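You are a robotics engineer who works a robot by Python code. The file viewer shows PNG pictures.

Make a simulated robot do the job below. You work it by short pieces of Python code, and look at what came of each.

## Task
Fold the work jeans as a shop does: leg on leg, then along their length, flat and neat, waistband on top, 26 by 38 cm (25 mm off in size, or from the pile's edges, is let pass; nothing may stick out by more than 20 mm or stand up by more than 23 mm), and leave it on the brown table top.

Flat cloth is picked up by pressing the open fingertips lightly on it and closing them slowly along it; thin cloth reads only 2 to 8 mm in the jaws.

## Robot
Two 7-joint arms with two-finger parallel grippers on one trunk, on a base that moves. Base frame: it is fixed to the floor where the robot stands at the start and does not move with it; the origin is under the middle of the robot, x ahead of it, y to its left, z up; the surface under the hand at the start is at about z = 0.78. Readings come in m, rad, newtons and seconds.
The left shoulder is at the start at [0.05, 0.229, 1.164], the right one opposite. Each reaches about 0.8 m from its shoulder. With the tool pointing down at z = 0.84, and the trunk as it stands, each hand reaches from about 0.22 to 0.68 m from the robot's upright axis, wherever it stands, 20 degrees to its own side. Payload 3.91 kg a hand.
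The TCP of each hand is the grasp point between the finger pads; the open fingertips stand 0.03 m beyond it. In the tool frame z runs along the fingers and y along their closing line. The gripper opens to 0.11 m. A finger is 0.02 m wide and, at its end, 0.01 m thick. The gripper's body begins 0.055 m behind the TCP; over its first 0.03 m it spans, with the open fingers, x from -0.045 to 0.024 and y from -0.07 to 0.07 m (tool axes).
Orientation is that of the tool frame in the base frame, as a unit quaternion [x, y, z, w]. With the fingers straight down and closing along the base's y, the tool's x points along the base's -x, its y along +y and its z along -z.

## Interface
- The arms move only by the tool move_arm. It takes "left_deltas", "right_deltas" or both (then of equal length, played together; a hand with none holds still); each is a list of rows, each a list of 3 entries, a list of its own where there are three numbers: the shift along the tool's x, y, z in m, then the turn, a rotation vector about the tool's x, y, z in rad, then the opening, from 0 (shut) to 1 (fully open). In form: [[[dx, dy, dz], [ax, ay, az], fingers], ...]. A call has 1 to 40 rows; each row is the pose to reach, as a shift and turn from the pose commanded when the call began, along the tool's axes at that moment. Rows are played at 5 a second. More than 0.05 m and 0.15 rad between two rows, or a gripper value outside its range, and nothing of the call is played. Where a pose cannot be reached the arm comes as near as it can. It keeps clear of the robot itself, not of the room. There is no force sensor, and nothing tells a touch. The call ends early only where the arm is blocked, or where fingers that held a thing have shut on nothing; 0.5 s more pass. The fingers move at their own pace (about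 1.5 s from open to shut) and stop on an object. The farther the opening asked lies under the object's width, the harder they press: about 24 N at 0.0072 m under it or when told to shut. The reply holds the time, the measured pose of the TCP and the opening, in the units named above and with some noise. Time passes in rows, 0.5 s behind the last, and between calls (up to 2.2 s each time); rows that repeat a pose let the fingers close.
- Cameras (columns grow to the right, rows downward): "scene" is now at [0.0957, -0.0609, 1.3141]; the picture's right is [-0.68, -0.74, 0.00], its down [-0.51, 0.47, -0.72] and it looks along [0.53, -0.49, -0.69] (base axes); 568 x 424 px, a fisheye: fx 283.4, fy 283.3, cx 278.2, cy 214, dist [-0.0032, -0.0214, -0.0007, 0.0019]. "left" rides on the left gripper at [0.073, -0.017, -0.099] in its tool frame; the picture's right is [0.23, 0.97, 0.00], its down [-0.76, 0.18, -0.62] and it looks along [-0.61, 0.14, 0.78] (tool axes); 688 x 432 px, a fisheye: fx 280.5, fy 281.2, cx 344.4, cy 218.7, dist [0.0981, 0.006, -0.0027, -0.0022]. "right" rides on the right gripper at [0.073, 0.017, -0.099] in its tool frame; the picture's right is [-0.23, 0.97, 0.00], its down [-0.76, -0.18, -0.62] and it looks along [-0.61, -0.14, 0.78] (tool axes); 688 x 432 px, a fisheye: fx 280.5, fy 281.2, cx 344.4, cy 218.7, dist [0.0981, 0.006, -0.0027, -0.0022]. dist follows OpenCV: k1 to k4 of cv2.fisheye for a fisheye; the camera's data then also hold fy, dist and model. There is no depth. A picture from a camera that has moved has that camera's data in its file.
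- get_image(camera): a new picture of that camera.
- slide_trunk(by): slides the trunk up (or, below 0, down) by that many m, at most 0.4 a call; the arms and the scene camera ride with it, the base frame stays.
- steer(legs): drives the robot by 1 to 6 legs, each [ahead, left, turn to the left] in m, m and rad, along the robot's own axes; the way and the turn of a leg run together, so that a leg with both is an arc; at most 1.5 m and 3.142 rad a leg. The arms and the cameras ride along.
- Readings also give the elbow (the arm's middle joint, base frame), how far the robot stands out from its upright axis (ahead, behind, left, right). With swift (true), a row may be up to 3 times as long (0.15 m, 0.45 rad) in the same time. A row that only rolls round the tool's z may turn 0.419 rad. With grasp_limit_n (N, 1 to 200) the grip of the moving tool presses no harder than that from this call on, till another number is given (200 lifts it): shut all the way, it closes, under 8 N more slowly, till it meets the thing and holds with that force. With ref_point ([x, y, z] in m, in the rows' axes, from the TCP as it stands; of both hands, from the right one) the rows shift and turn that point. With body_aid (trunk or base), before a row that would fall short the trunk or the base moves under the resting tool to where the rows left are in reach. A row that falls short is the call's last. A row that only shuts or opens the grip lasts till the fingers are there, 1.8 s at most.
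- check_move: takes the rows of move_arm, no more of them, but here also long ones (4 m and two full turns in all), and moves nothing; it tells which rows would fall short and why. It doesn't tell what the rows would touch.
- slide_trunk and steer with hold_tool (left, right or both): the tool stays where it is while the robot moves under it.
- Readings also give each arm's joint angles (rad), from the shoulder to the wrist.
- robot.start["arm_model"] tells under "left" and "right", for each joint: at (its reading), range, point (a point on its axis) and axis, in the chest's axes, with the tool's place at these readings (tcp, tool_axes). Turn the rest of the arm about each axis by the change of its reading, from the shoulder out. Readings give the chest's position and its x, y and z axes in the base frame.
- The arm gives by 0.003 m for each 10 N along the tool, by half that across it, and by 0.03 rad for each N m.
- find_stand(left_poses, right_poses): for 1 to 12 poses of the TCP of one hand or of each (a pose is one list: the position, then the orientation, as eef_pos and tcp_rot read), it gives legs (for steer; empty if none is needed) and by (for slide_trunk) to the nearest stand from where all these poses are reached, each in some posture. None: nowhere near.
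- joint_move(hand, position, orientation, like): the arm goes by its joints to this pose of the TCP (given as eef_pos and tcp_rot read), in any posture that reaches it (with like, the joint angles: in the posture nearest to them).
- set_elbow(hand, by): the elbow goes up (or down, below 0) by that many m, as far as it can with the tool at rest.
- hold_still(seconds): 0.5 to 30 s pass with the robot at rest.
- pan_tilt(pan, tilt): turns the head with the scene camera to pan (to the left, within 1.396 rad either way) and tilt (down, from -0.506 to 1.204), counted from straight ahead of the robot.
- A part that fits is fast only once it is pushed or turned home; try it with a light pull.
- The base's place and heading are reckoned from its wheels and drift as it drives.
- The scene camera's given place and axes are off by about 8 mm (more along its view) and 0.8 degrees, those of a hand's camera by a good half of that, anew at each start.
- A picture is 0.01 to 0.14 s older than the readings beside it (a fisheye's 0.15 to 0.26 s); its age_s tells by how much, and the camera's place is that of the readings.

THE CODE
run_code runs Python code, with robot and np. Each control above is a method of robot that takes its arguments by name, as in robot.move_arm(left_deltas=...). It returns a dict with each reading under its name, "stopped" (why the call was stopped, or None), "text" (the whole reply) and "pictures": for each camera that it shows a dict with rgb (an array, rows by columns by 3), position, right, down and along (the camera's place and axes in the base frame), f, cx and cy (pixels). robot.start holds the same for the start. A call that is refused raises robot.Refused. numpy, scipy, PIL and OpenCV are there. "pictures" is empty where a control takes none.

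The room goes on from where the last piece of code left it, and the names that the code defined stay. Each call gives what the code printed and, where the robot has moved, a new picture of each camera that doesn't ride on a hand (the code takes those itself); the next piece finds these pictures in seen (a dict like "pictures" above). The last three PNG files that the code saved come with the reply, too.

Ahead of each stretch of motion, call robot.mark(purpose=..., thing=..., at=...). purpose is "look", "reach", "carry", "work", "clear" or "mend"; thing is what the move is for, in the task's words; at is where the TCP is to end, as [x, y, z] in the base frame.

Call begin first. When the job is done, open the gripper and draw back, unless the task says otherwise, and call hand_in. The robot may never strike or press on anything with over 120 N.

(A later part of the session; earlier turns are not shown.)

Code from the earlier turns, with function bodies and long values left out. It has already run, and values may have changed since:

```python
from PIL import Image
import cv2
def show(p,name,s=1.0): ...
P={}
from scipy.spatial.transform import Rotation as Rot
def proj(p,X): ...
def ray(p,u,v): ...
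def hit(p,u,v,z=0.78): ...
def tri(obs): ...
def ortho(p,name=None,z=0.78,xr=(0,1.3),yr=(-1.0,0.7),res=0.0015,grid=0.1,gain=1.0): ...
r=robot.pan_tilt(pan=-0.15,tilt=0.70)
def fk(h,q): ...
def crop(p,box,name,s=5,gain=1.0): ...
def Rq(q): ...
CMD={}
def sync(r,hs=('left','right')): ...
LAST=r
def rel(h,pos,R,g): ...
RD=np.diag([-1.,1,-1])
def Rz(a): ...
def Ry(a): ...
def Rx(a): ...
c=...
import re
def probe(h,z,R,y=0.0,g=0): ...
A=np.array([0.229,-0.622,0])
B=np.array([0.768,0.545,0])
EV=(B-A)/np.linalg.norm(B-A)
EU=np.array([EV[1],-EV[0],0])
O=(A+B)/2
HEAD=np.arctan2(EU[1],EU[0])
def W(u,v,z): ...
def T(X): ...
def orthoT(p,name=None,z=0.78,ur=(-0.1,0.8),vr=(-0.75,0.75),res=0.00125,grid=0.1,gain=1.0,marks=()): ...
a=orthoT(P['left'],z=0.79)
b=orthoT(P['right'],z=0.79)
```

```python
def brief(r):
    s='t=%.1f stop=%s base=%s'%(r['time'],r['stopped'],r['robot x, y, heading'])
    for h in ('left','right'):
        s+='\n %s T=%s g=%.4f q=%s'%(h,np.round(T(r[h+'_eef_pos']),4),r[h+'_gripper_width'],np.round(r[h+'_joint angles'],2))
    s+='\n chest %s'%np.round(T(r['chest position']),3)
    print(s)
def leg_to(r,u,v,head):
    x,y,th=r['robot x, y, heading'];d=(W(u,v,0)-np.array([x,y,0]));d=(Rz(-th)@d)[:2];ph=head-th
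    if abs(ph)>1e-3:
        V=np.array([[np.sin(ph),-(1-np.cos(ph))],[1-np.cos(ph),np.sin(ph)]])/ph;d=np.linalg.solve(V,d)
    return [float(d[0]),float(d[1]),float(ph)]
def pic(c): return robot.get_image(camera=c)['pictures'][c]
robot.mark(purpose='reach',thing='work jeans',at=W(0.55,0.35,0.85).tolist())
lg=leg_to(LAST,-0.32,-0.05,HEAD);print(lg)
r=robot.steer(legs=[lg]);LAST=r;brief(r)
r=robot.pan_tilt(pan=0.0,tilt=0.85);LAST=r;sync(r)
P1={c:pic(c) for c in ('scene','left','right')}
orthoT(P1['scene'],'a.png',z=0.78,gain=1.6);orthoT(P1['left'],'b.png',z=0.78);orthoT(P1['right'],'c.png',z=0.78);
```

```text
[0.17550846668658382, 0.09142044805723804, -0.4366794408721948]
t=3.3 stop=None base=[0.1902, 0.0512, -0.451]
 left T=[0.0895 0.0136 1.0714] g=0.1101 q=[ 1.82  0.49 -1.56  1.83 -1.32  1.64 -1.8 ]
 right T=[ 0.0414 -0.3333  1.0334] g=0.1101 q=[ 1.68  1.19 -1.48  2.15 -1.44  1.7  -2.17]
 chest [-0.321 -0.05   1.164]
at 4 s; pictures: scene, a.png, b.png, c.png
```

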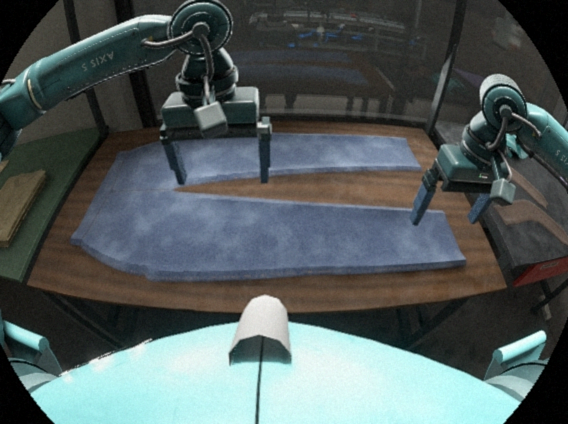

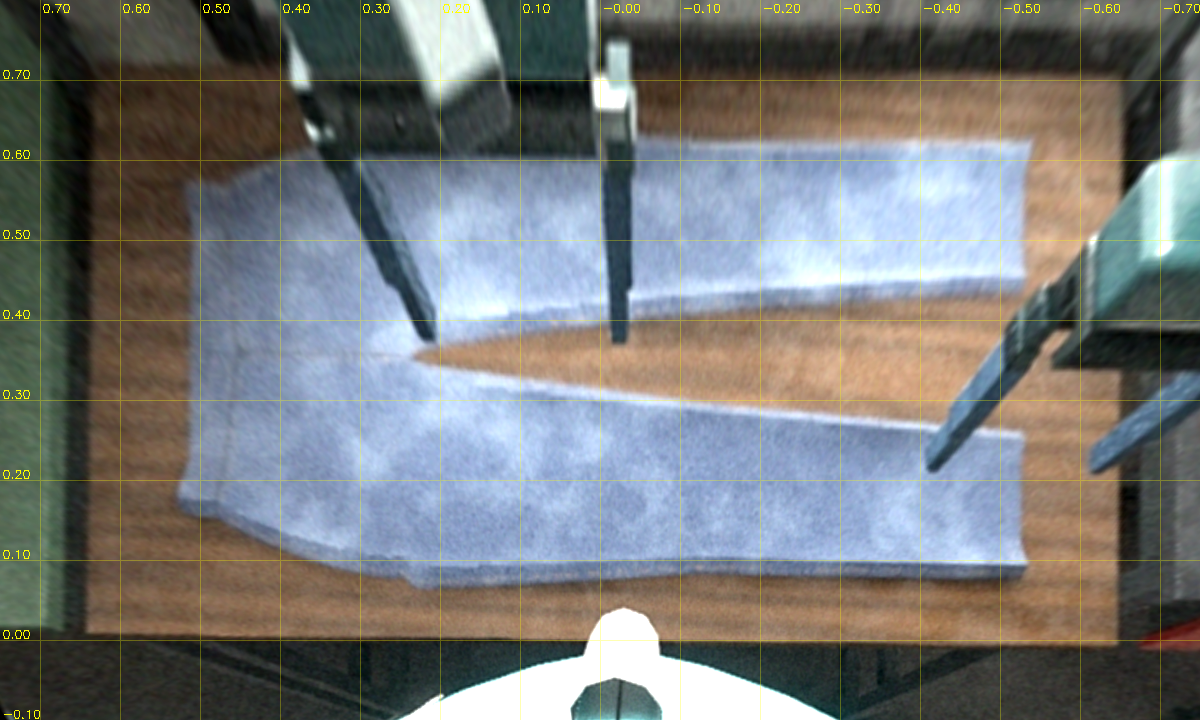

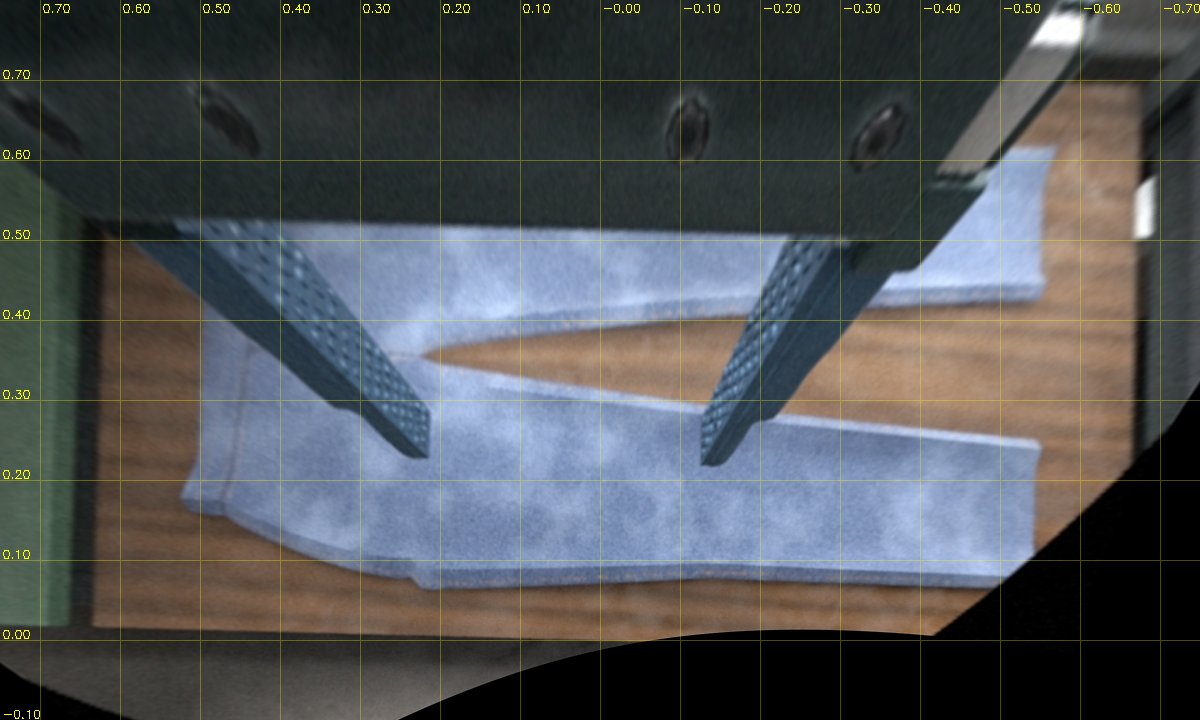

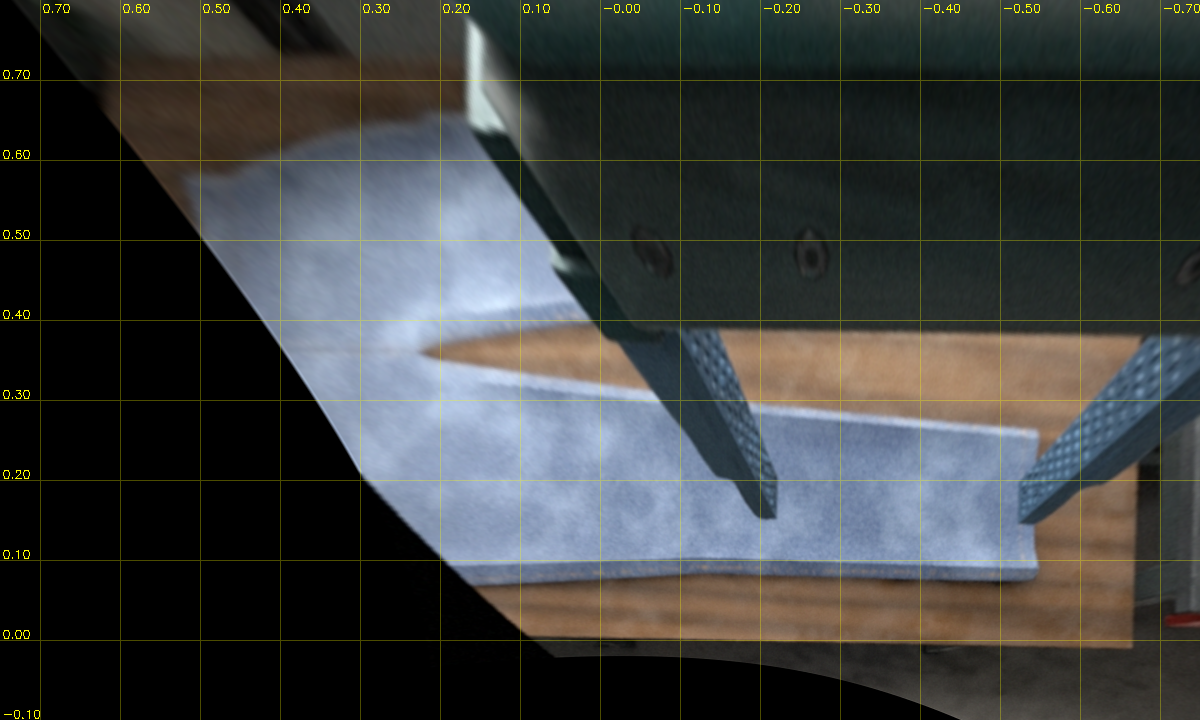

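```python
O=W(0.002,-0.01,0);HEAD=HEAD-0.015
EU=np.array([np.cos(HEAD),np.sin(HEAD),0]);EV=np.array([-np.sin(HEAD),np.cos(HEAD),0])
print(T(LAST['chest position']))
robot.mark(purpose='reach',thing='work jeans',at=W(0.56,0.37,0.86).tolist())
lg=leg_to(LAST,-0.172,-0.055,HEAD);print(lg)
r=robot.steer(legs=[lg]);LAST=r;brief(r);print(r['text'][:300])
P2={c:pic(c) for c in ('scene','left','right')}
orthoT(P2['scene'],'a.png',z=0.785,gain=1.6);orthoT(P2['left'],'b.png',z=0.785);orthoT(P2['right'],'c.png',z=0.785);
sync(r)
```

```text
[-0.32192572 -0.04463508  1.164     ]
[0.1472918085189618, -0.013685151476293456, 0.0023205591278052107]
t=6.1 stop=None base=[0.3077, -0.0246, -0.448]
 left T=[0.2309 0.0092 1.0711] g=0.1101 q=[ 1.82  0.49 -1.56  1.83 -1.32  1.64 -1.8 ]
 right T=[ 0.1873 -0.3382  1.0333] g=0.1101 q=[ 1.68  1.19 -1.48  2.15 -1.44  1.7  -2.17]
 chest [-0.178 -0.06   1.164]
time: 6.1
left_eef_pos: [0.7082, -0.1401, 1.0711]
left_tcp_rot: [0.226, 0.974, -0.001, -0.002]
left_gripper_width: 0.1101
left_joint angles: [1.822, 0.494, -1.557, 1.827, -1.318, 1.641, -1.799]
left_elbow: [0.7572, 0.156, 1.235]
right_eef_pos: [0.5186, -0.4344, 1.0333]
right_tcp_rot: [0.225, 0.974,
at 6 s; pictures: scene, a.png, b.png, c.png
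```

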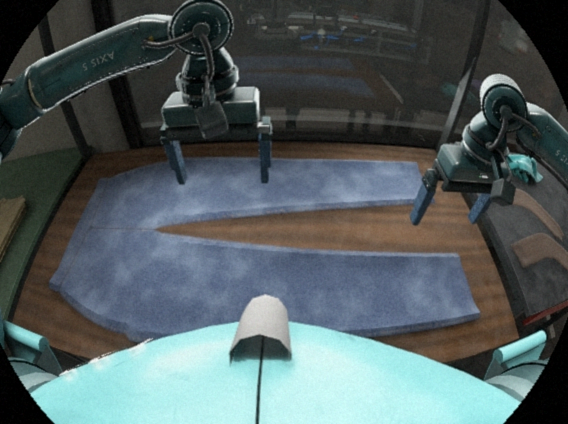

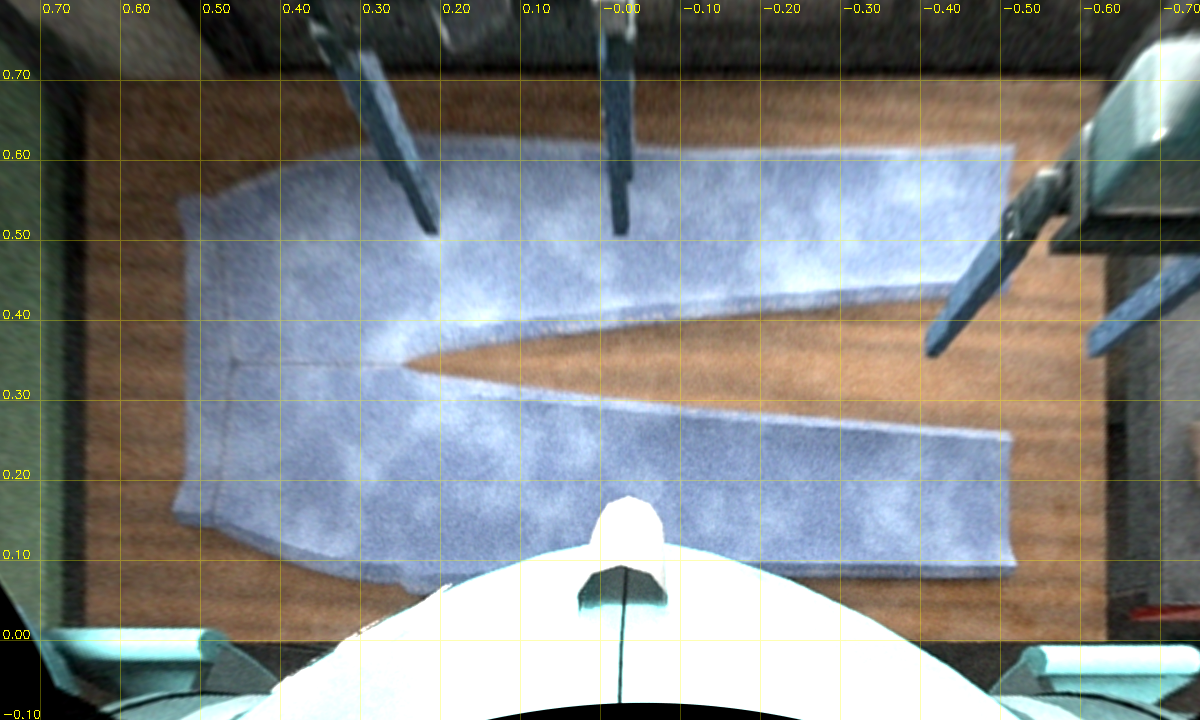

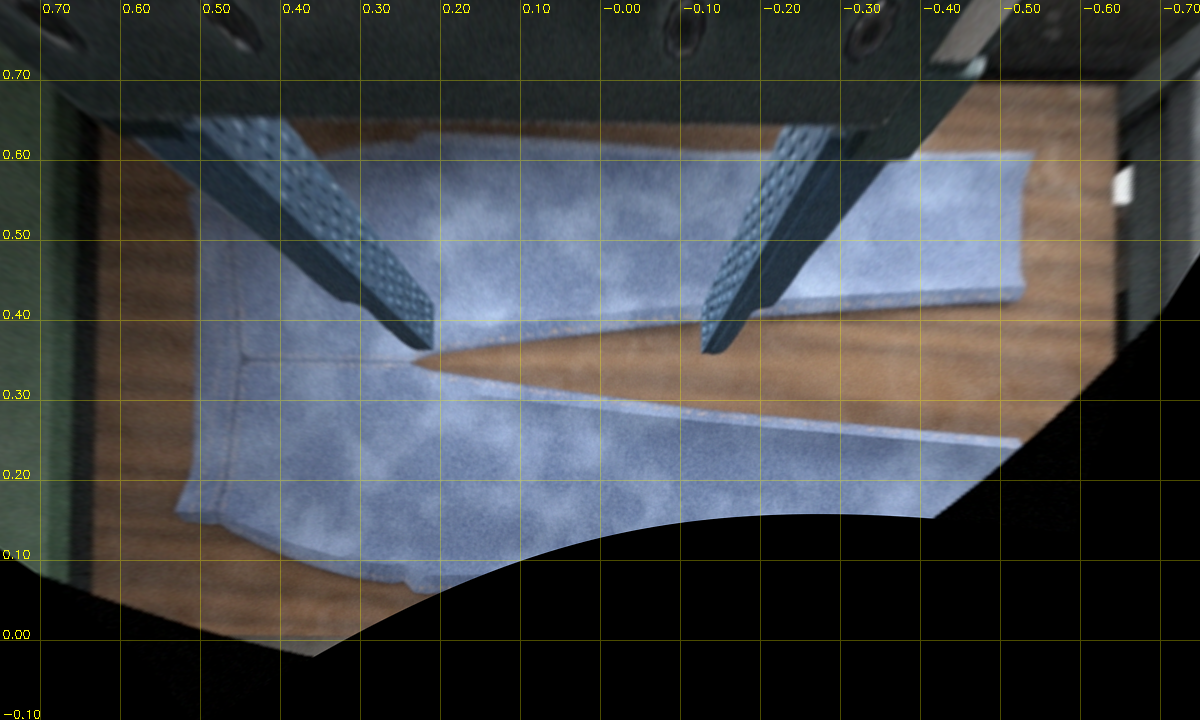

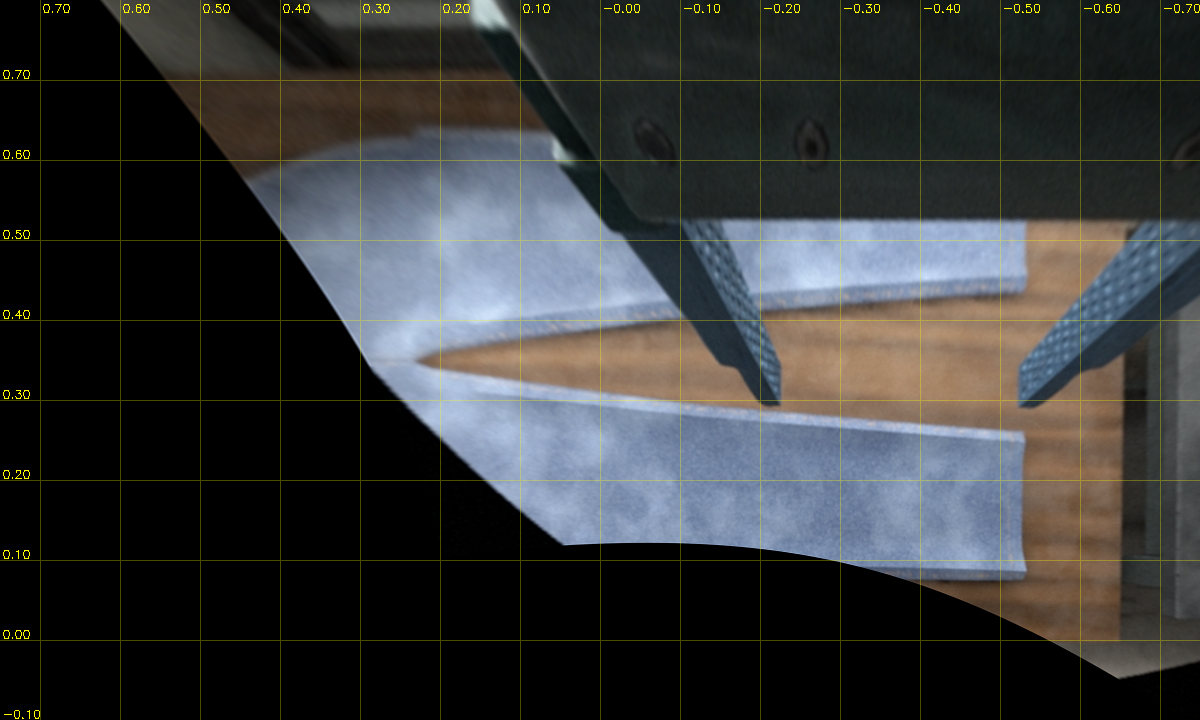

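```python
robot.mark(purpose='reach',thing='work jeans',at=W(0.56,0.37,0.86).tolist())
r=robot.slide_trunk(by=-0.12);LAST=r;brief(r);sync(r)
D=np.deg2rad
def RT(az,tilt,roll): return Rz(HEAD+D(az))@Ry(-D(tilt))@Rz(D(roll))@RD
def tcp_for_corner(u,v,z,R):
    # lowest edge of the fingertips at (u,v,z)
    x=R[:,0];s=-np.sign(x[2]) if abs(x[2])>1e-3 else 0
    return W(u,v,z)-0.03*R[:,2]-s*0.01*x
def check(paths):
    kw={h+'_deltas':[rel(h,*w) for w in paths[h]] for h in paths}
    return robot.check_move(**kw)['text']
for tl in (36,39,42,45,48):
    paths={}
    for h,s,u,v,az in (('left',1,0.575,0.37,12),('right',-1,0.592,-0.46,-6)):
        R=RT(az,tl,s*180);p=tcp_for_corner(u,v,0.775,R);p0=CMD[h][0]
        paths[h]=[(p0+(p+[0,0,0.08]-p0)*f,RT(az*f,tl*f,s*180*f),0.65) for f in np.linspace(0.1,1,10)]+[(p,R,0.65)]
    print(tl,check(paths))
```

```text
t=8.1 stop=None base=[0.3081, -0.0248, -0.448]
 left T=[0.231  0.0092 0.9519] g=0.1101 q=[ 1.82  0.49 -1.56  1.83 -1.32  1.64 -1.8 ]
 right T=[ 0.1879 -0.338   0.9142] g=0.1101 q=[ 1.68  1.19 -1.48  2.15 -1.44  1.7  -2.17]
 chest [-0.178 -0.06   1.044]
36 left hand would fall short: row 10, 11 (row 10: the arm is stretched; short by 0.043 m and 5.009 rad; the last pose is in reach with the trunk moved by -0.05 m; with body_aid the robot looks for a place from which the rows are in reach)
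right hand would fall short: row 10, 11 (row 10: the arm is stretched; short by 0.039 m and 5.323 rad; no clear posture reaches the last pose from here; it does with the base 0.1 m ahead and 0.0 to the left; with body_aid the robot looks for a place from which the rows are in reach)
39 left hand would fall short: row 10 (row 10: joint 4 at its end (1 is at the shoulder); short by 0.042 m and 4.869 rad; another posture of the arm reaches the last pose; with body_aid the robot looks for a place from which the rows are in reach)
right hand would fall short: row 10, 11 (row 10: the arm is stretched; short by 0.038 m and 5.184 rad; the last pose is in reach with the trunk moved by -0.1 m; with body_aid the robot looks for a place from which the rows are in reach)
42 left hand would fall short: row 10 (row 10: joint 4 at its end (1 is at the shoulder); short by 0.041 m and 4.782 rad; another posture of the arm reaches the last pose; with body_aid the robot looks for a place from which the rows are in reach)
right hand would fall short: row 10 (row 10: the arm is stretched; short by 0.036 m and 5.061 rad; another posture of the arm reaches the last pose; with body_aid the robot looks for a place from which the rows are in reach)
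45 left hand would fall short: row 10 (row 10: joint 4 at its end (1 is at the shoulder); short by 0.04 m and 4.695 rad; another posture of the arm reaches the last pose; with body_aid the robot looks for a place from which the rows are in reach)
right hand would fall short: row 10 (row 10: the arm is stretched; short by 0.036 m and 4.957 rad; another posture of the arm reaches the last pose; with body_aid the robot looks for a place from which the rows are in reach)
48 left hand would fall short: row 10 (row 10: the arm is stretched; short by 0.039 m and 4.625 rad; another posture of the arm reaches the last pose; with body_aid the robot looks for a place from which the rows are in reach)
right hand would fall short: row 10 (row 10: the arm is stretched; short by 0.035 m and 4.887 rad; another posture of the arm reaches the last pose; with body_aid the robot looks for a place from which the rows are in reach)
at 8 s; pictures: scene
```

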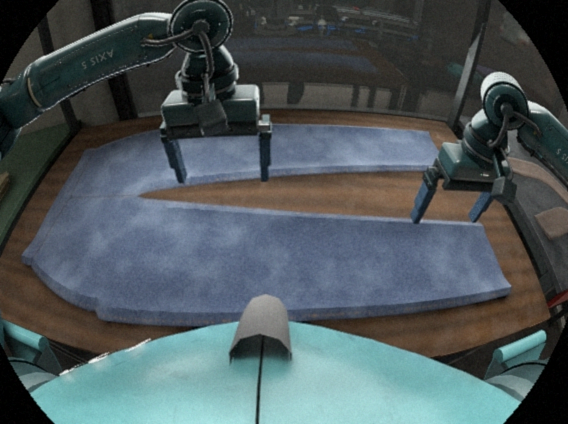

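```python
def rows_for(h,path):
    out=[];prev=np.zeros(3)
    for w in path:
        row=rel(h,*w);rv=np.array(row[1]);n=np.linalg.norm(rv)
        if n>1e-6:
            alt=rv*(1-2*np.pi/n)
            if np.linalg.norm(alt-prev)<np.linalg.norm(rv-prev): rv=alt
        prev=rv;row[1]=rv.tolist();out.append(row)
    return out
def check(paths):
    return robot.check_move(**{h+'_deltas':rows_for(h,paths[h]) for h in paths})['text']
for tl in (39,42,45,48):
    paths={}
    for h,s,u,v,az in (('left',1,0.575,0.37,12),('right',-1,0.592,-0.46,-6)):
        R=RT(az,tl,s*180);p=tcp_for_corner(u,v,0.775,R);p0=CMD[h][0]
        paths[h]=[(p0+(p+[0,0,0.08]-p0)*f,RT(az*f,tl*f,s*180*f),0.65) for f in np.linspace(0.1,1,10)]+[(p,R,0.65)]
        for uu,zz,tt,aa in ((0.5,0.87,tl+5,az*0.8),(0.42,0.96,tl+12,az*.5),(0.34,1.02,tl+20,0),(0.26,0.96,75,0),(0.18,0.89,80,0),(0.10,0.835,85,0)):
            paths[h].append((W(uu,v,zz),RT(aa,tt,s*180),0))
    print(tl,check(paths))
```

```text
39 right hand would fall short: row 11, 17 (row 11: the arm is stretched; short by 0.059 m and 0.0 rad; another posture of the arm reaches the last pose; with body_aid the robot looks for a place from which the rows are in reach)
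42 every row is in reach
45 every row is in reach
48 every row is in reach
at 8 s; pictures: scene
```

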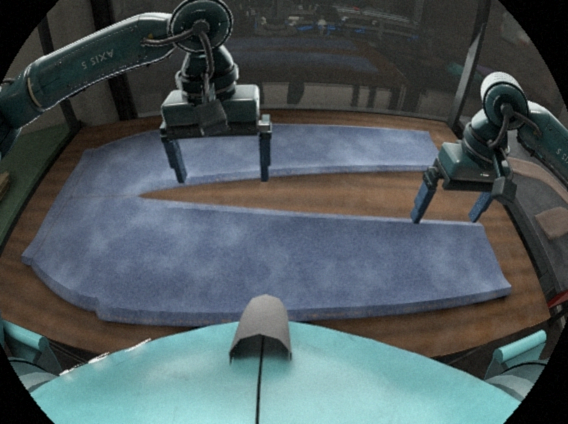

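```python
from scipy.spatial.transform import Slerp
def go(paths,quiet=False,**kw):
    global LAST
    r=robot.move_arm(**{h+'_deltas':rows_for(h,paths[h]) for h in paths},**kw)
    LAST=r
    for h in paths: CMD[h]=[np.array(paths[h][-1][0],float),paths[h][-1][1],paths[h][-1][2]]
    if not quiet: brief(r)
    for h in paths:
        e=np.array(r[h+'_eef_pos'])-CMD[h][0];er=Rot.from_matrix(Rq(r[h+'_tcp_rot'])@CMD[h][1].T).as_rotvec()
        print('  err',h,np.round([e@EU*1e3,e@EV*1e3,e[2]*1e3],1),np.round([er@EU,er@EV,er[2]],3),'g',r[h+'_gripper_width'])
    if r['stopped'] or 'short' in r['text']: print('!!',r['stopped'],r['text'])
    return r
def ease(n):
    t=np.arange(1,n+1)/n
    return 0.5*t+0.5*(3*t**2-2*t**3)
def line(h,p,R=None,g=None,n=5,start=None,e=True):
    p0,R0,g0=start if start is not None else CMD[h]
    R=R0 if R is None else R;g=g0 if g is None else g
    sl=Slerp([0,1],Rot.from_matrix([R0,R]))
    return [(p0+(np.array(p)-p0)*f,sl(min(f,1)).as_matrix(),g0+(g-g0)*f) for f in (ease(n) if e else np.arange(1,n+1)/n)]
def steps(paths):
    for h in paths:
        rw=rows_for(h,paths[h]);a=np.array([[0,0,0]]+[x[0] for x in rw]);b=np.array([[0,0,0]]+[x[1] for x in rw])
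        print(h,len(rw),np.linalg.norm(np.diff(a,axis=0),axis=1).max().round(4),np.linalg.norm(np.diff(b,axis=0),axis=1).max().round(3))
G={'left':(1,0.575,0.37,12,42),'right':(-1,0.592,-0.46,-6,44)}
paths={}
for h,(s,u,v,az,tl) in G.items():
    R=RT(az,tl,s*180);p=tcp_for_corner(u-0.01,v,0.85,R);p0=CMD[h][0]
    n=27;t=np.arange(1,n+1)/n;fs=0.75*t+0.25*(3*t**2-2*t**3)
    paths[h]=[(p0+(p-p0)*f+np.array([0,0,0.03*np.sin(np.pi*f)]),RT(az*f,tl*f,s*180*f),1-0.36*f) for f in fs]
steps(paths);print(check(paths))
```

```text
left 27 0.0203 0.143
right 27 0.0167 0.139
every row is in reach
at 8 s; pictures: scene
```

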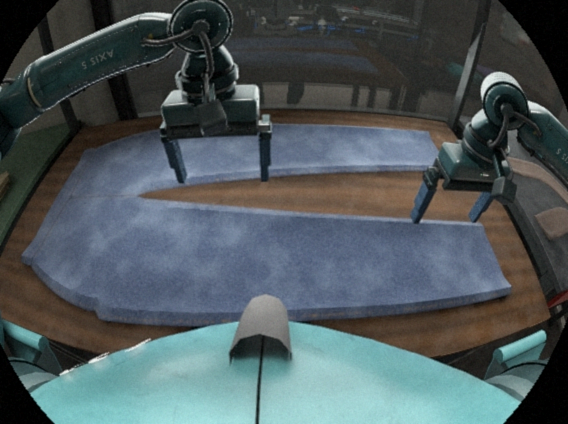

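```python
robot.mark(purpose='reach',thing='work jeans, far leg',at=paths['left'][-1][0].tolist())
r=go(paths)
P3={c:pic(c) for c in ('scene','left','right')}
Image.fromarray(np.hstack([P3['left']['rgb'],P3['right']['rgb']])).save('h.png')
orthoT(P3['left'],'b.png',z=0.787,ur=(0.35,0.75),vr=(0.1,0.65),res=0.0006,grid=0.05);orthoT(P3['right'],'c.png',z=0.787,ur=(0.35,0.75),vr=(-0.7,-0.15),res=0.0006,grid=0.05);
print(r['left_elbow'],r['right_elbow'])
```

```text
t=14.0 stop=None base=[0.3081, -0.0248, -0.448]
 left T=[0.5524 0.3675 0.8776] g=0.0707 q=[ 1.52  0.68 -1.57  0.76 -1.85  0.83  0.41]
 right T=[ 0.568  -0.4585  0.8767] g=0.0710 q=[ 1.44  0.59 -1.33  0.68 -1.94  0.84  0.24]
 chest [-0.178 -0.06   1.044]
  err left [-0.2  0.1 -1.4] [ 0.001 -0.002  0.002] g 0.0707
  err right [-0.4  0.1 -1.8] [-0.004  0.002 -0.002] g 0.071
[0.7611, 0.2091, 1.0321] [0.4261, -0.51, 1.0121]
at 14 s; pictures: scene, h.png, b.png, c.png
```

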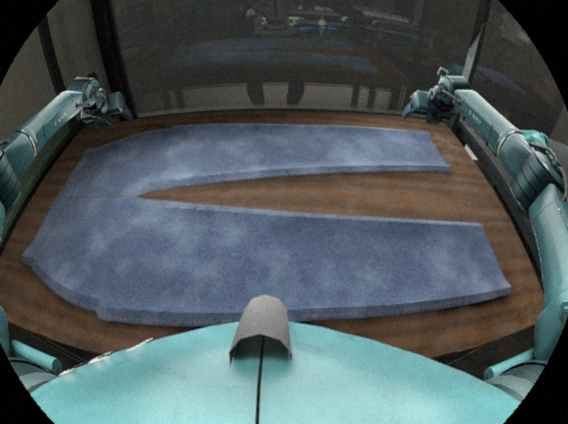

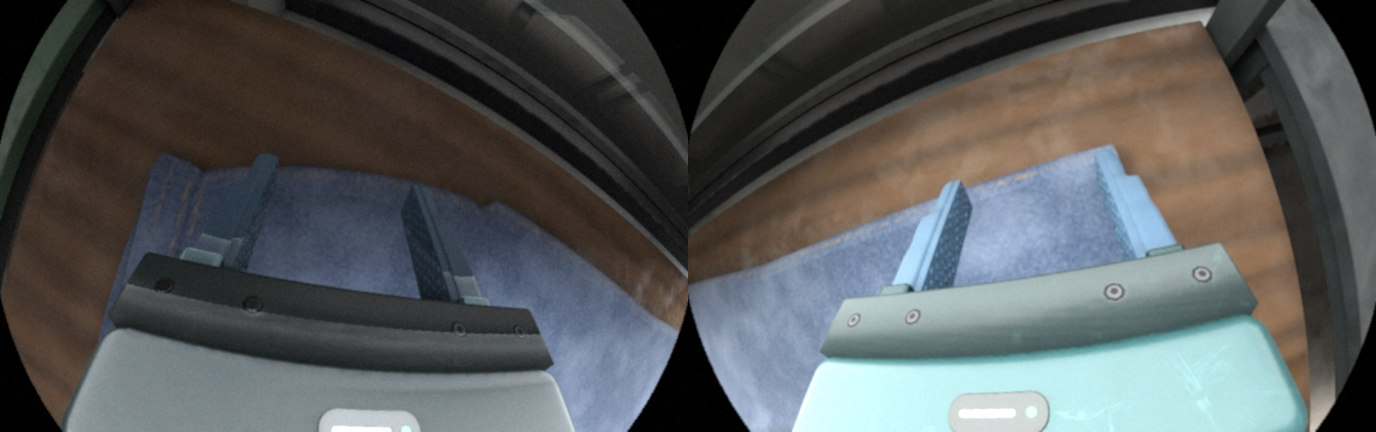

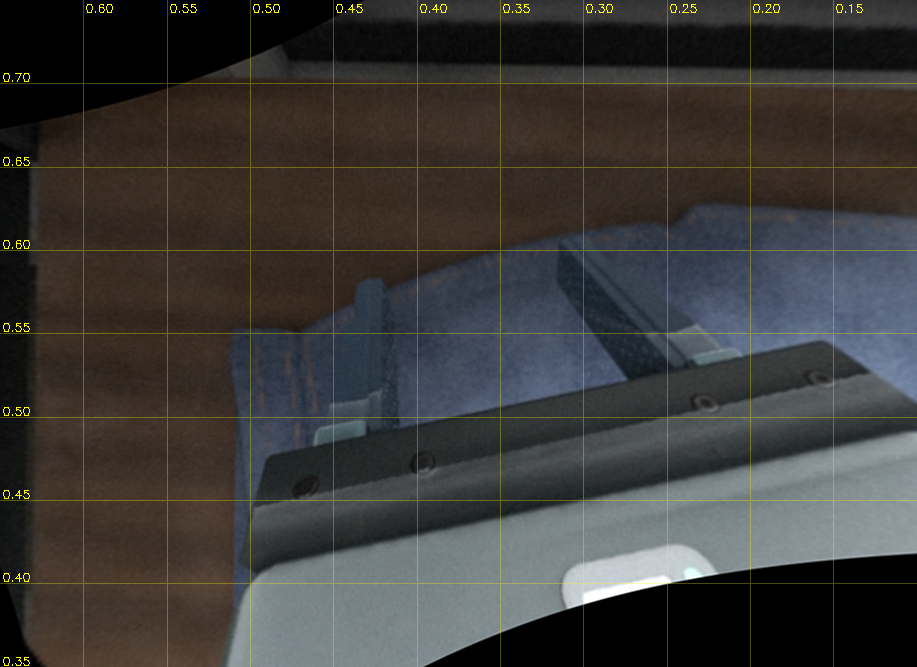

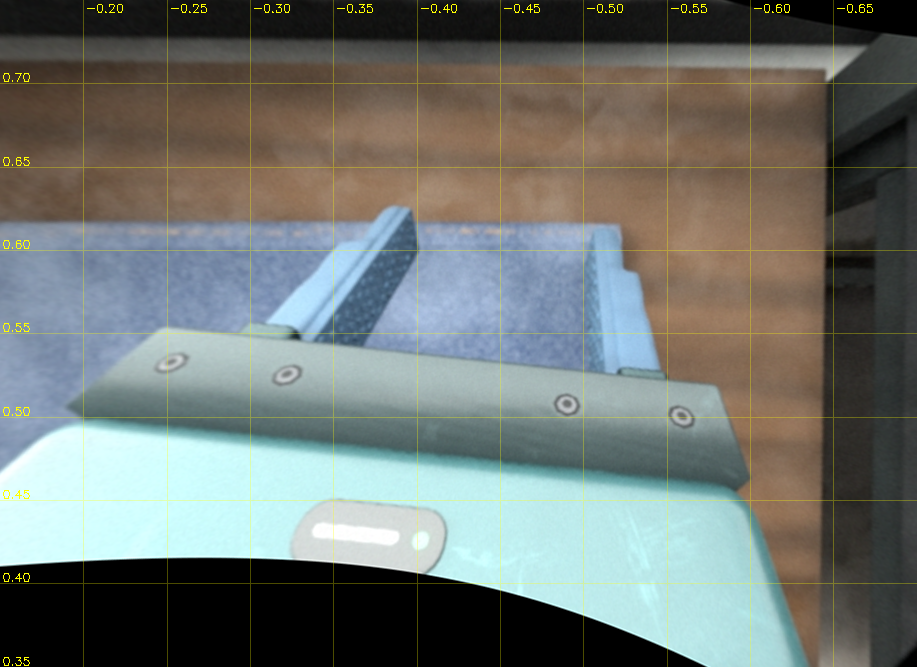

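```python
G={'left':(1,0.569,0.37,16,42),'right':(-1,0.594,-0.46,-5,44)}
def gp(h,z):
    s,u,v,az,tl=G[h];R=RT(az,tl,s*180);return tcp_for_corner(u,v,z,R),R
paths={h:line(h,*gp(h,0.788),n=6) for h in G}
print(check(paths))
robot.mark(purpose='reach',thing='work jeans, far leg',at=gp('left',0.78)[0].tolist())
r=go(paths)
P4={c:pic(c) for c in ('left','right')}
def hh(Pp,name='h.png',s=1.0):
    im=Image.fromarray(np.vstack([Pp['left']['rgb'],Pp['right']['rgb']]));im.resize((int(im.width*s),int(im.height*s)),Image.BICUBIC).save(name)
hh(P4,s=1.5)
```

```text
every row is in reach
t=15.9 stop=None base=[0.3082, -0.0249, -0.448]
 left T=[0.5555 0.3667 0.8159] g=0.0707 q=[ 1.42  0.61 -1.59  0.66 -1.9   0.74  0.51]
 right T=[ 0.5797 -0.4582  0.8173] g=0.0701 q=[ 1.36  0.45 -1.28  0.4  -1.84  0.7   0.02]
 chest [-0.179 -0.06   1.044]
  err left [-1.4  0.2 -1.1] [-0.    -0.     0.001] g 0.0707
  err right [-0.7  0.6  0.8] [-0.    -0.003  0.002] g 0.0701
at 16 s; pictures: scene, h.png
```

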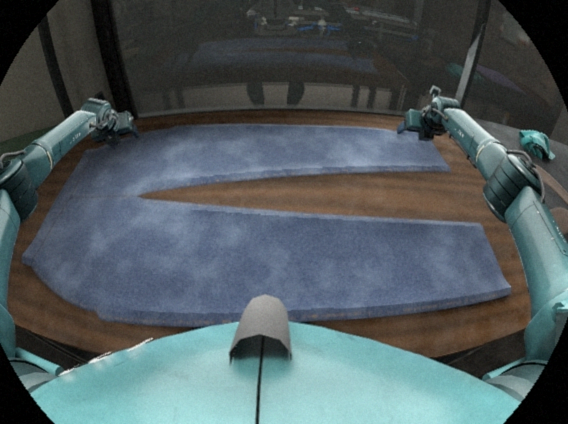

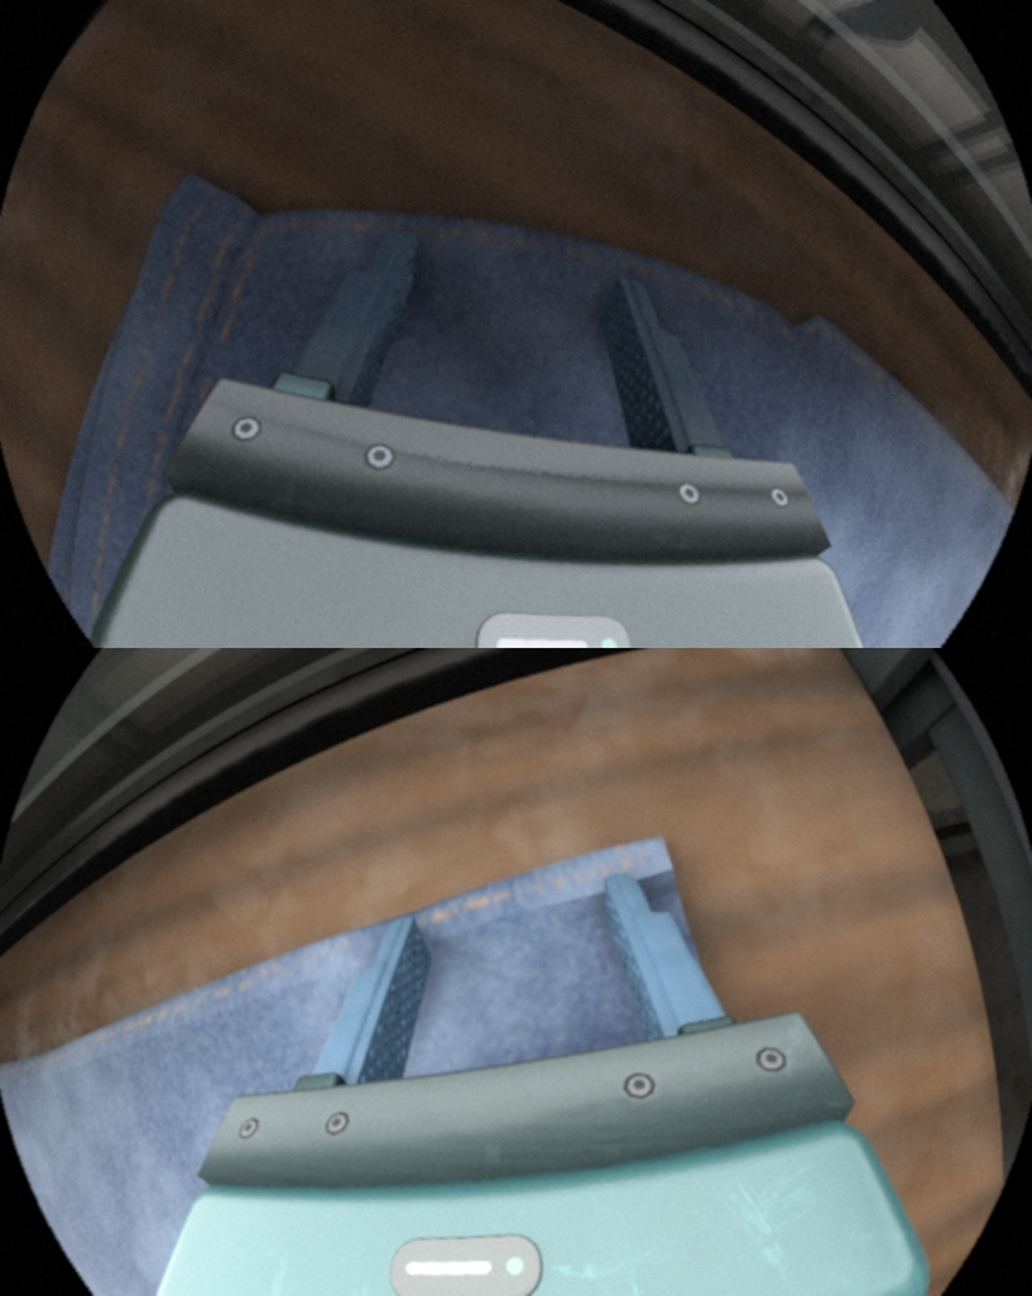

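```python
ZG={'left':0.783,'right':0.784}
paths={h:line(h,*gp(h,ZG[h]),n=1) for h in G}
r=go(paths)
```

```text
t=16.8 stop=None base=[0.3081, -0.0248, -0.448]
 left T=[0.5559 0.3677 0.8118] g=0.0707 q=[ 1.42  0.6  -1.59  0.64 -1.89  0.73  0.5 ]
 right T=[ 0.5803 -0.4585  0.8169] g=0.0702 q=[ 1.36  0.44 -1.27  0.38 -1.84  0.69  0.01]
 chest [-0.179 -0.059  1.043]
  err left [-1.   1.2 -0.2] [ 0.001 -0.002  0.001] g 0.0707
  err right [-0.1  0.4  4.4] [ 0.003 -0.009  0.003] g 0.0702
at 17 s; pictures: scene
```

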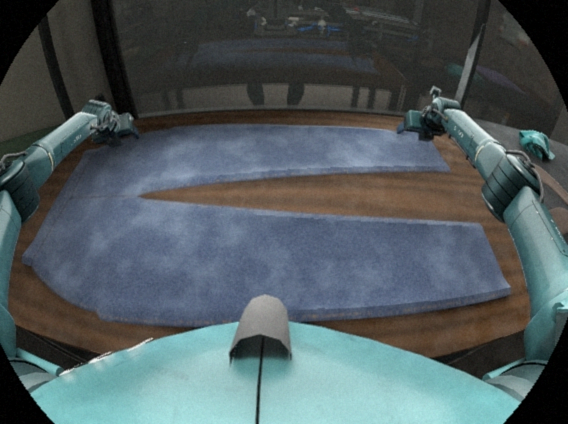

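```python
ZG={'left':0.780,'right':0.7865}
paths={h:line(h,*gp(h,ZG[h]),n=1) for h in G}
r=go(paths)
P5={c:pic(c) for c in ('left','right')};hh(P5,s=1.5)
```

```text
t=17.4 stop=None base=[0.3082, -0.0249, -0.448]
 left T=[0.5559 0.3668 0.8098] g=0.0707 q=[ 1.41  0.6  -1.59  0.64 -1.9   0.72  0.5 ]
 right T=[ 0.5801 -0.4584  0.8171] g=0.0701 q=[ 1.36  0.45 -1.28  0.4  -1.84  0.7   0.02]
 chest [-0.179 -0.06   1.043]
  err left [-1.   0.3  0.8] [-0.001 -0.002  0.   ] g 0.0707
  err right [-0.4  0.4  2.1] [ 0.001 -0.01   0.002] g 0.0701
at 17 s; pictures: scene, h.png
```

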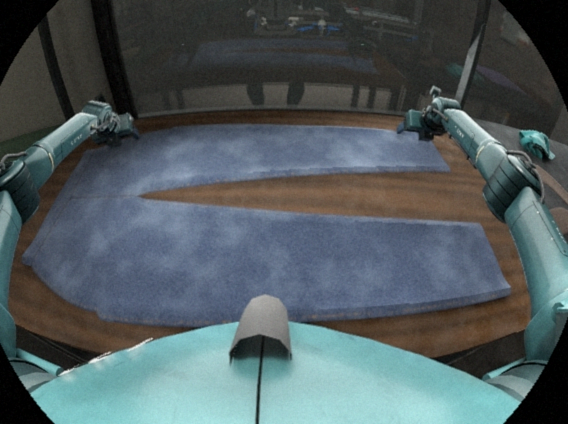

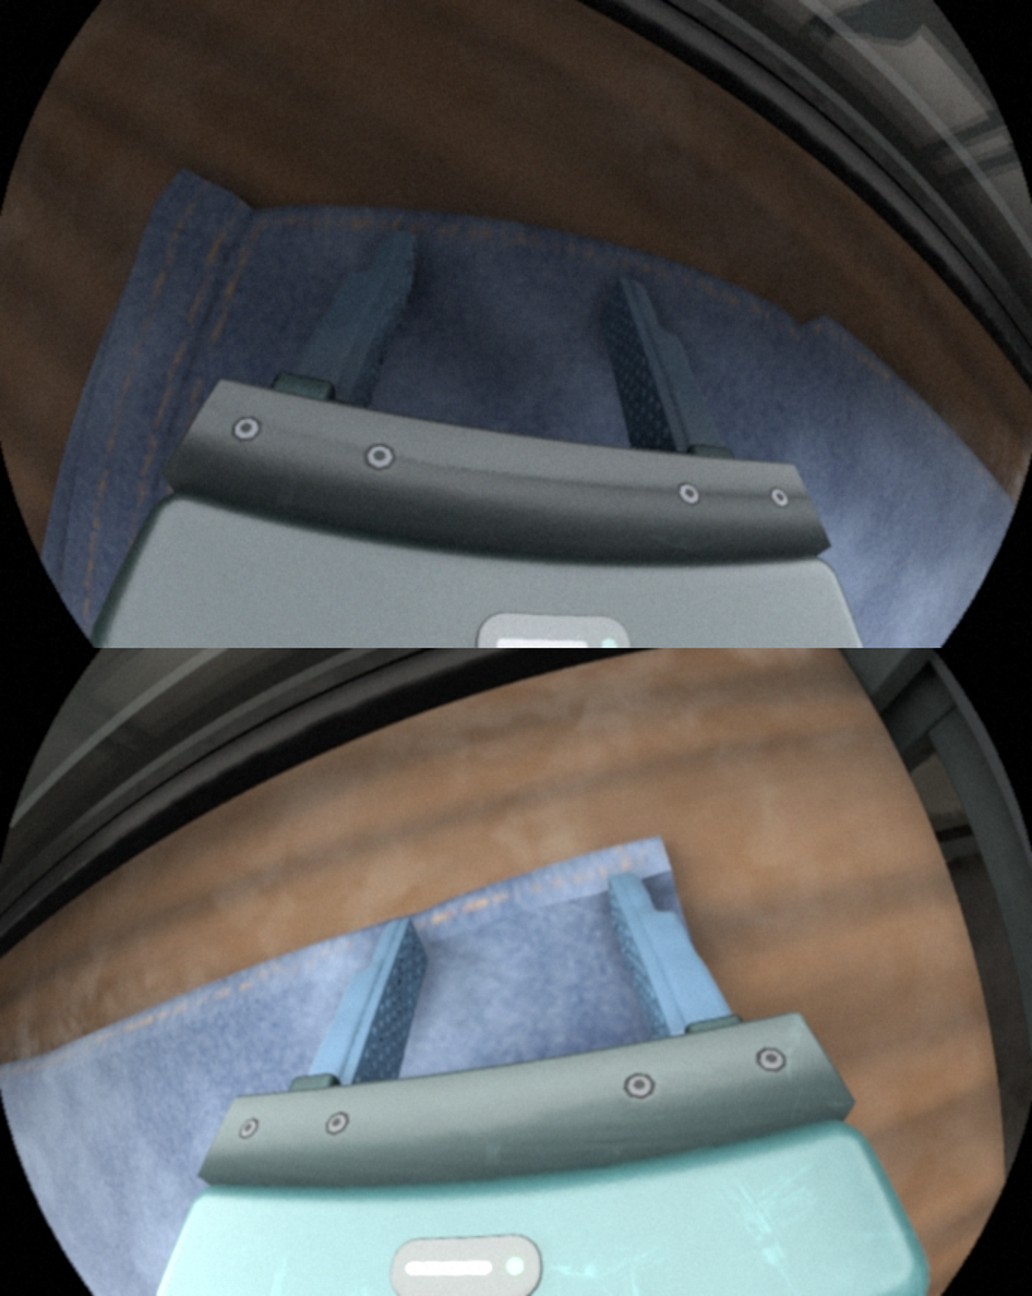

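```python
ZG={'left':0.779,'right':0.7865}
paths={}
for h in G:
    s=G[h][0];p,R=gp(h,ZG[h]);ax=R[:,1]*np.sign(R[:,1]@EV)*(-s)
    gs=list(np.linspace(0.64,0.0,12)[1:])+[0,0]
    paths[h]=[(p+ax*(0.0705-max(g*0.11,0.008))/2,R,g) for g in gs]
print(check(paths))
robot.mark(purpose='reach',thing='work jeans, far leg',at=paths['left'][-1][0].tolist())
r=go(paths)
P6={c:pic(c) for c in ('left','right')};hh(P6,s=1.5)
```

```text
every row is in reach
t=20.4 stop=None base=[0.3082, -0.0248, -0.448]
 left T=[0.564  0.3373 0.8097] g=0.0061 q=[ 1.42  0.54 -1.61  0.64 -1.95  0.74  0.59]
 right T=[ 0.5828 -0.429   0.8172] g=0.0054 q=[ 1.36  0.44 -1.32  0.48 -1.92  0.71  0.17]
 chest [-0.179 -0.06   1.043]
  err left [-1.5  0.8  1.7] [ 0.007 -0.004  0.005] g 0.0061
  err right [-0.3 -1.3  2.2] [-0.002 -0.002  0.001] g 0.0054
at 20 s; pictures: scene, h.png
```

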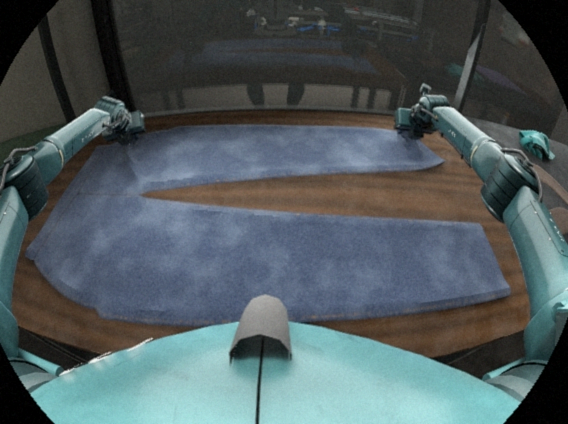

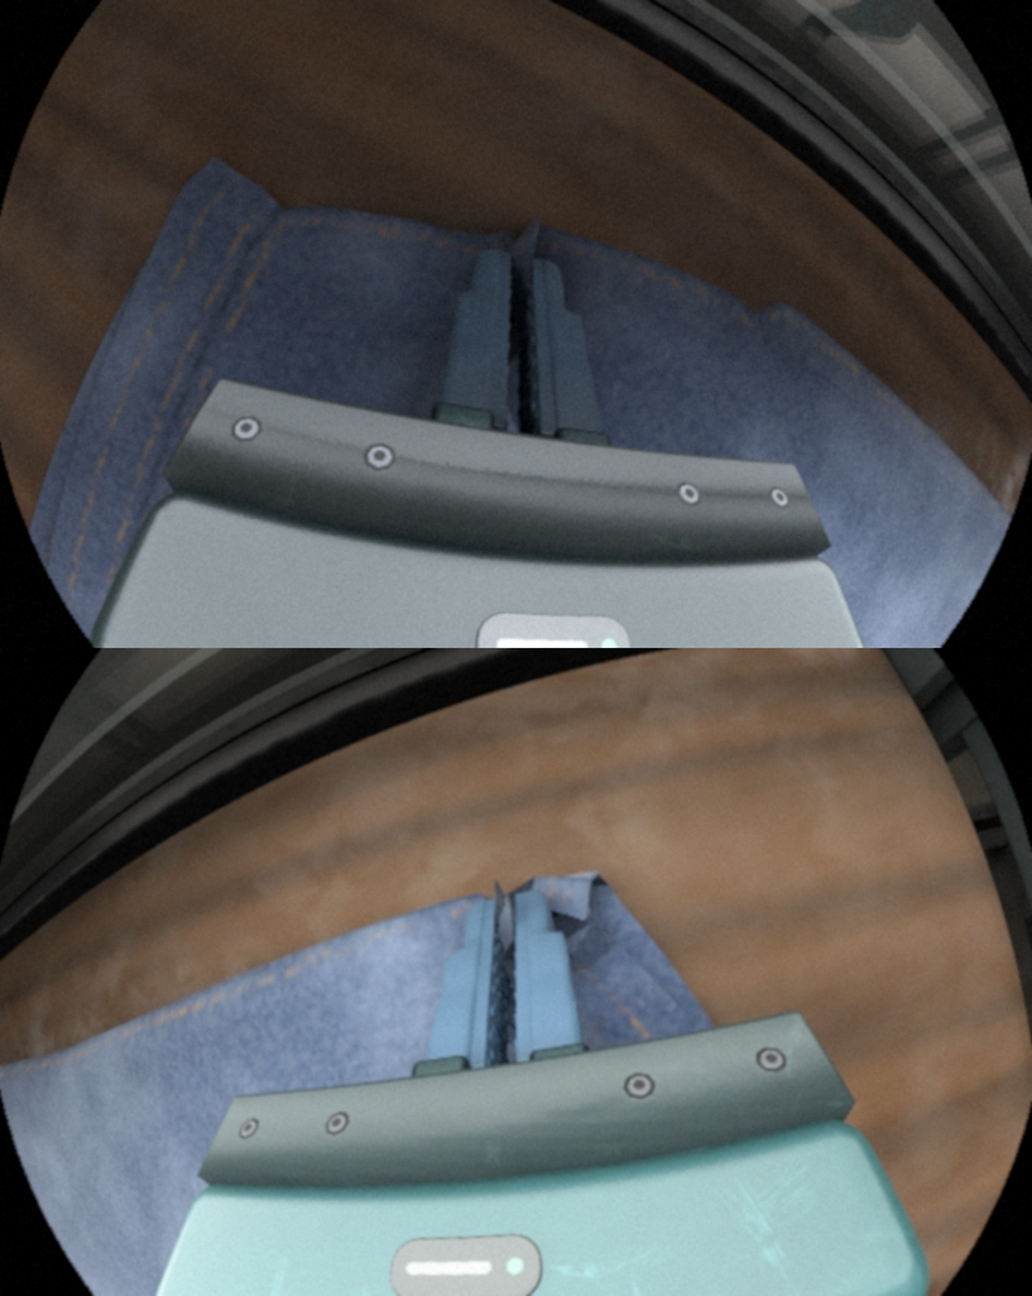

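```python
def tipT(h,cmd=None):
    p,R,_=cmd or CMD[h];return T(p+0.03*R[:,2]-0.01*R[:,0]*np.sign(R[2,0]))
def seg(a,b,n,roll,g=0,bulge=0,e=True):
    a=np.array(a,float);b=np.array(b,float);out=[]
    for f in (ease(n) if e else np.arange(1,n+1)/n):
        u,v,z,az,tl=a+(b-a)*f;z+=bulge*np.sin(np.pi*f);R=RT(az,tl,roll)
        out.append((tcp_for_corner(u,v,z,R),R,g))
    return out
S0={h:list(tipT(h))+[G[h][3],G[h][4]] for h in G};print(S0)
S1={'left':[0.35,0.338,1.00,0,66],'right':[0.35,-0.43,1.015,0,66]}
paths={h:seg(S0[h],S1[h],16,G[h][0]*180,bulge=0.025) for h in G}
steps(paths);print(check(paths))
robot.mark(purpose='work',thing='work jeans, far leg',at=paths['left'][-1][0].tolist())
r=go(paths)
P7={c:pic(c) for c in ('scene','left','right')};hh(P7,s=1.2);show(P7['scene'],'s.png',2)
print(T(r['left_elbow']),T(r['right_elbow']))
```

```text
{'left': [np.float64(0.5776136673692812), np.float64(0.33996057200192753), np.float64(0.779), 16, 42], 'right': [np.float64(0.5967236169608643), np.float64(-0.42886891568463287), np.float64(0.7865), -5, 44]}
left 16 0.026 0.039
right 16 0.0274 0.031
every row is in reach
t=24.1 stop=None base=[0.3082, -0.0249, -0.448]
 left T=[0.3263 0.3375 1.0203] g=0.0059 q=[ 1.69  1.58 -1.5   2.13 -2.22  0.8   0.82]
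 right T=[ 0.3265 -0.4287  1.0345] g=0.0050 q=[ 1.43  1.49 -1.18  2.16 -2.24  0.92  0.89]
 chest [-0.178 -0.06   1.044]
  err left [-0.3 -0.5 -1. ] [ 0.002  0.003 -0.001] g 0.0059
  err right [-0.1  1.3 -1.8] [ 0.005  0.002 -0.001] g 0.005
[-0.10723401  0.47922372  1.0479    ] [-0.08746697 -0.59641996  1.0458    ]
at 24 s; pictures: scene, h.png, s.png
```

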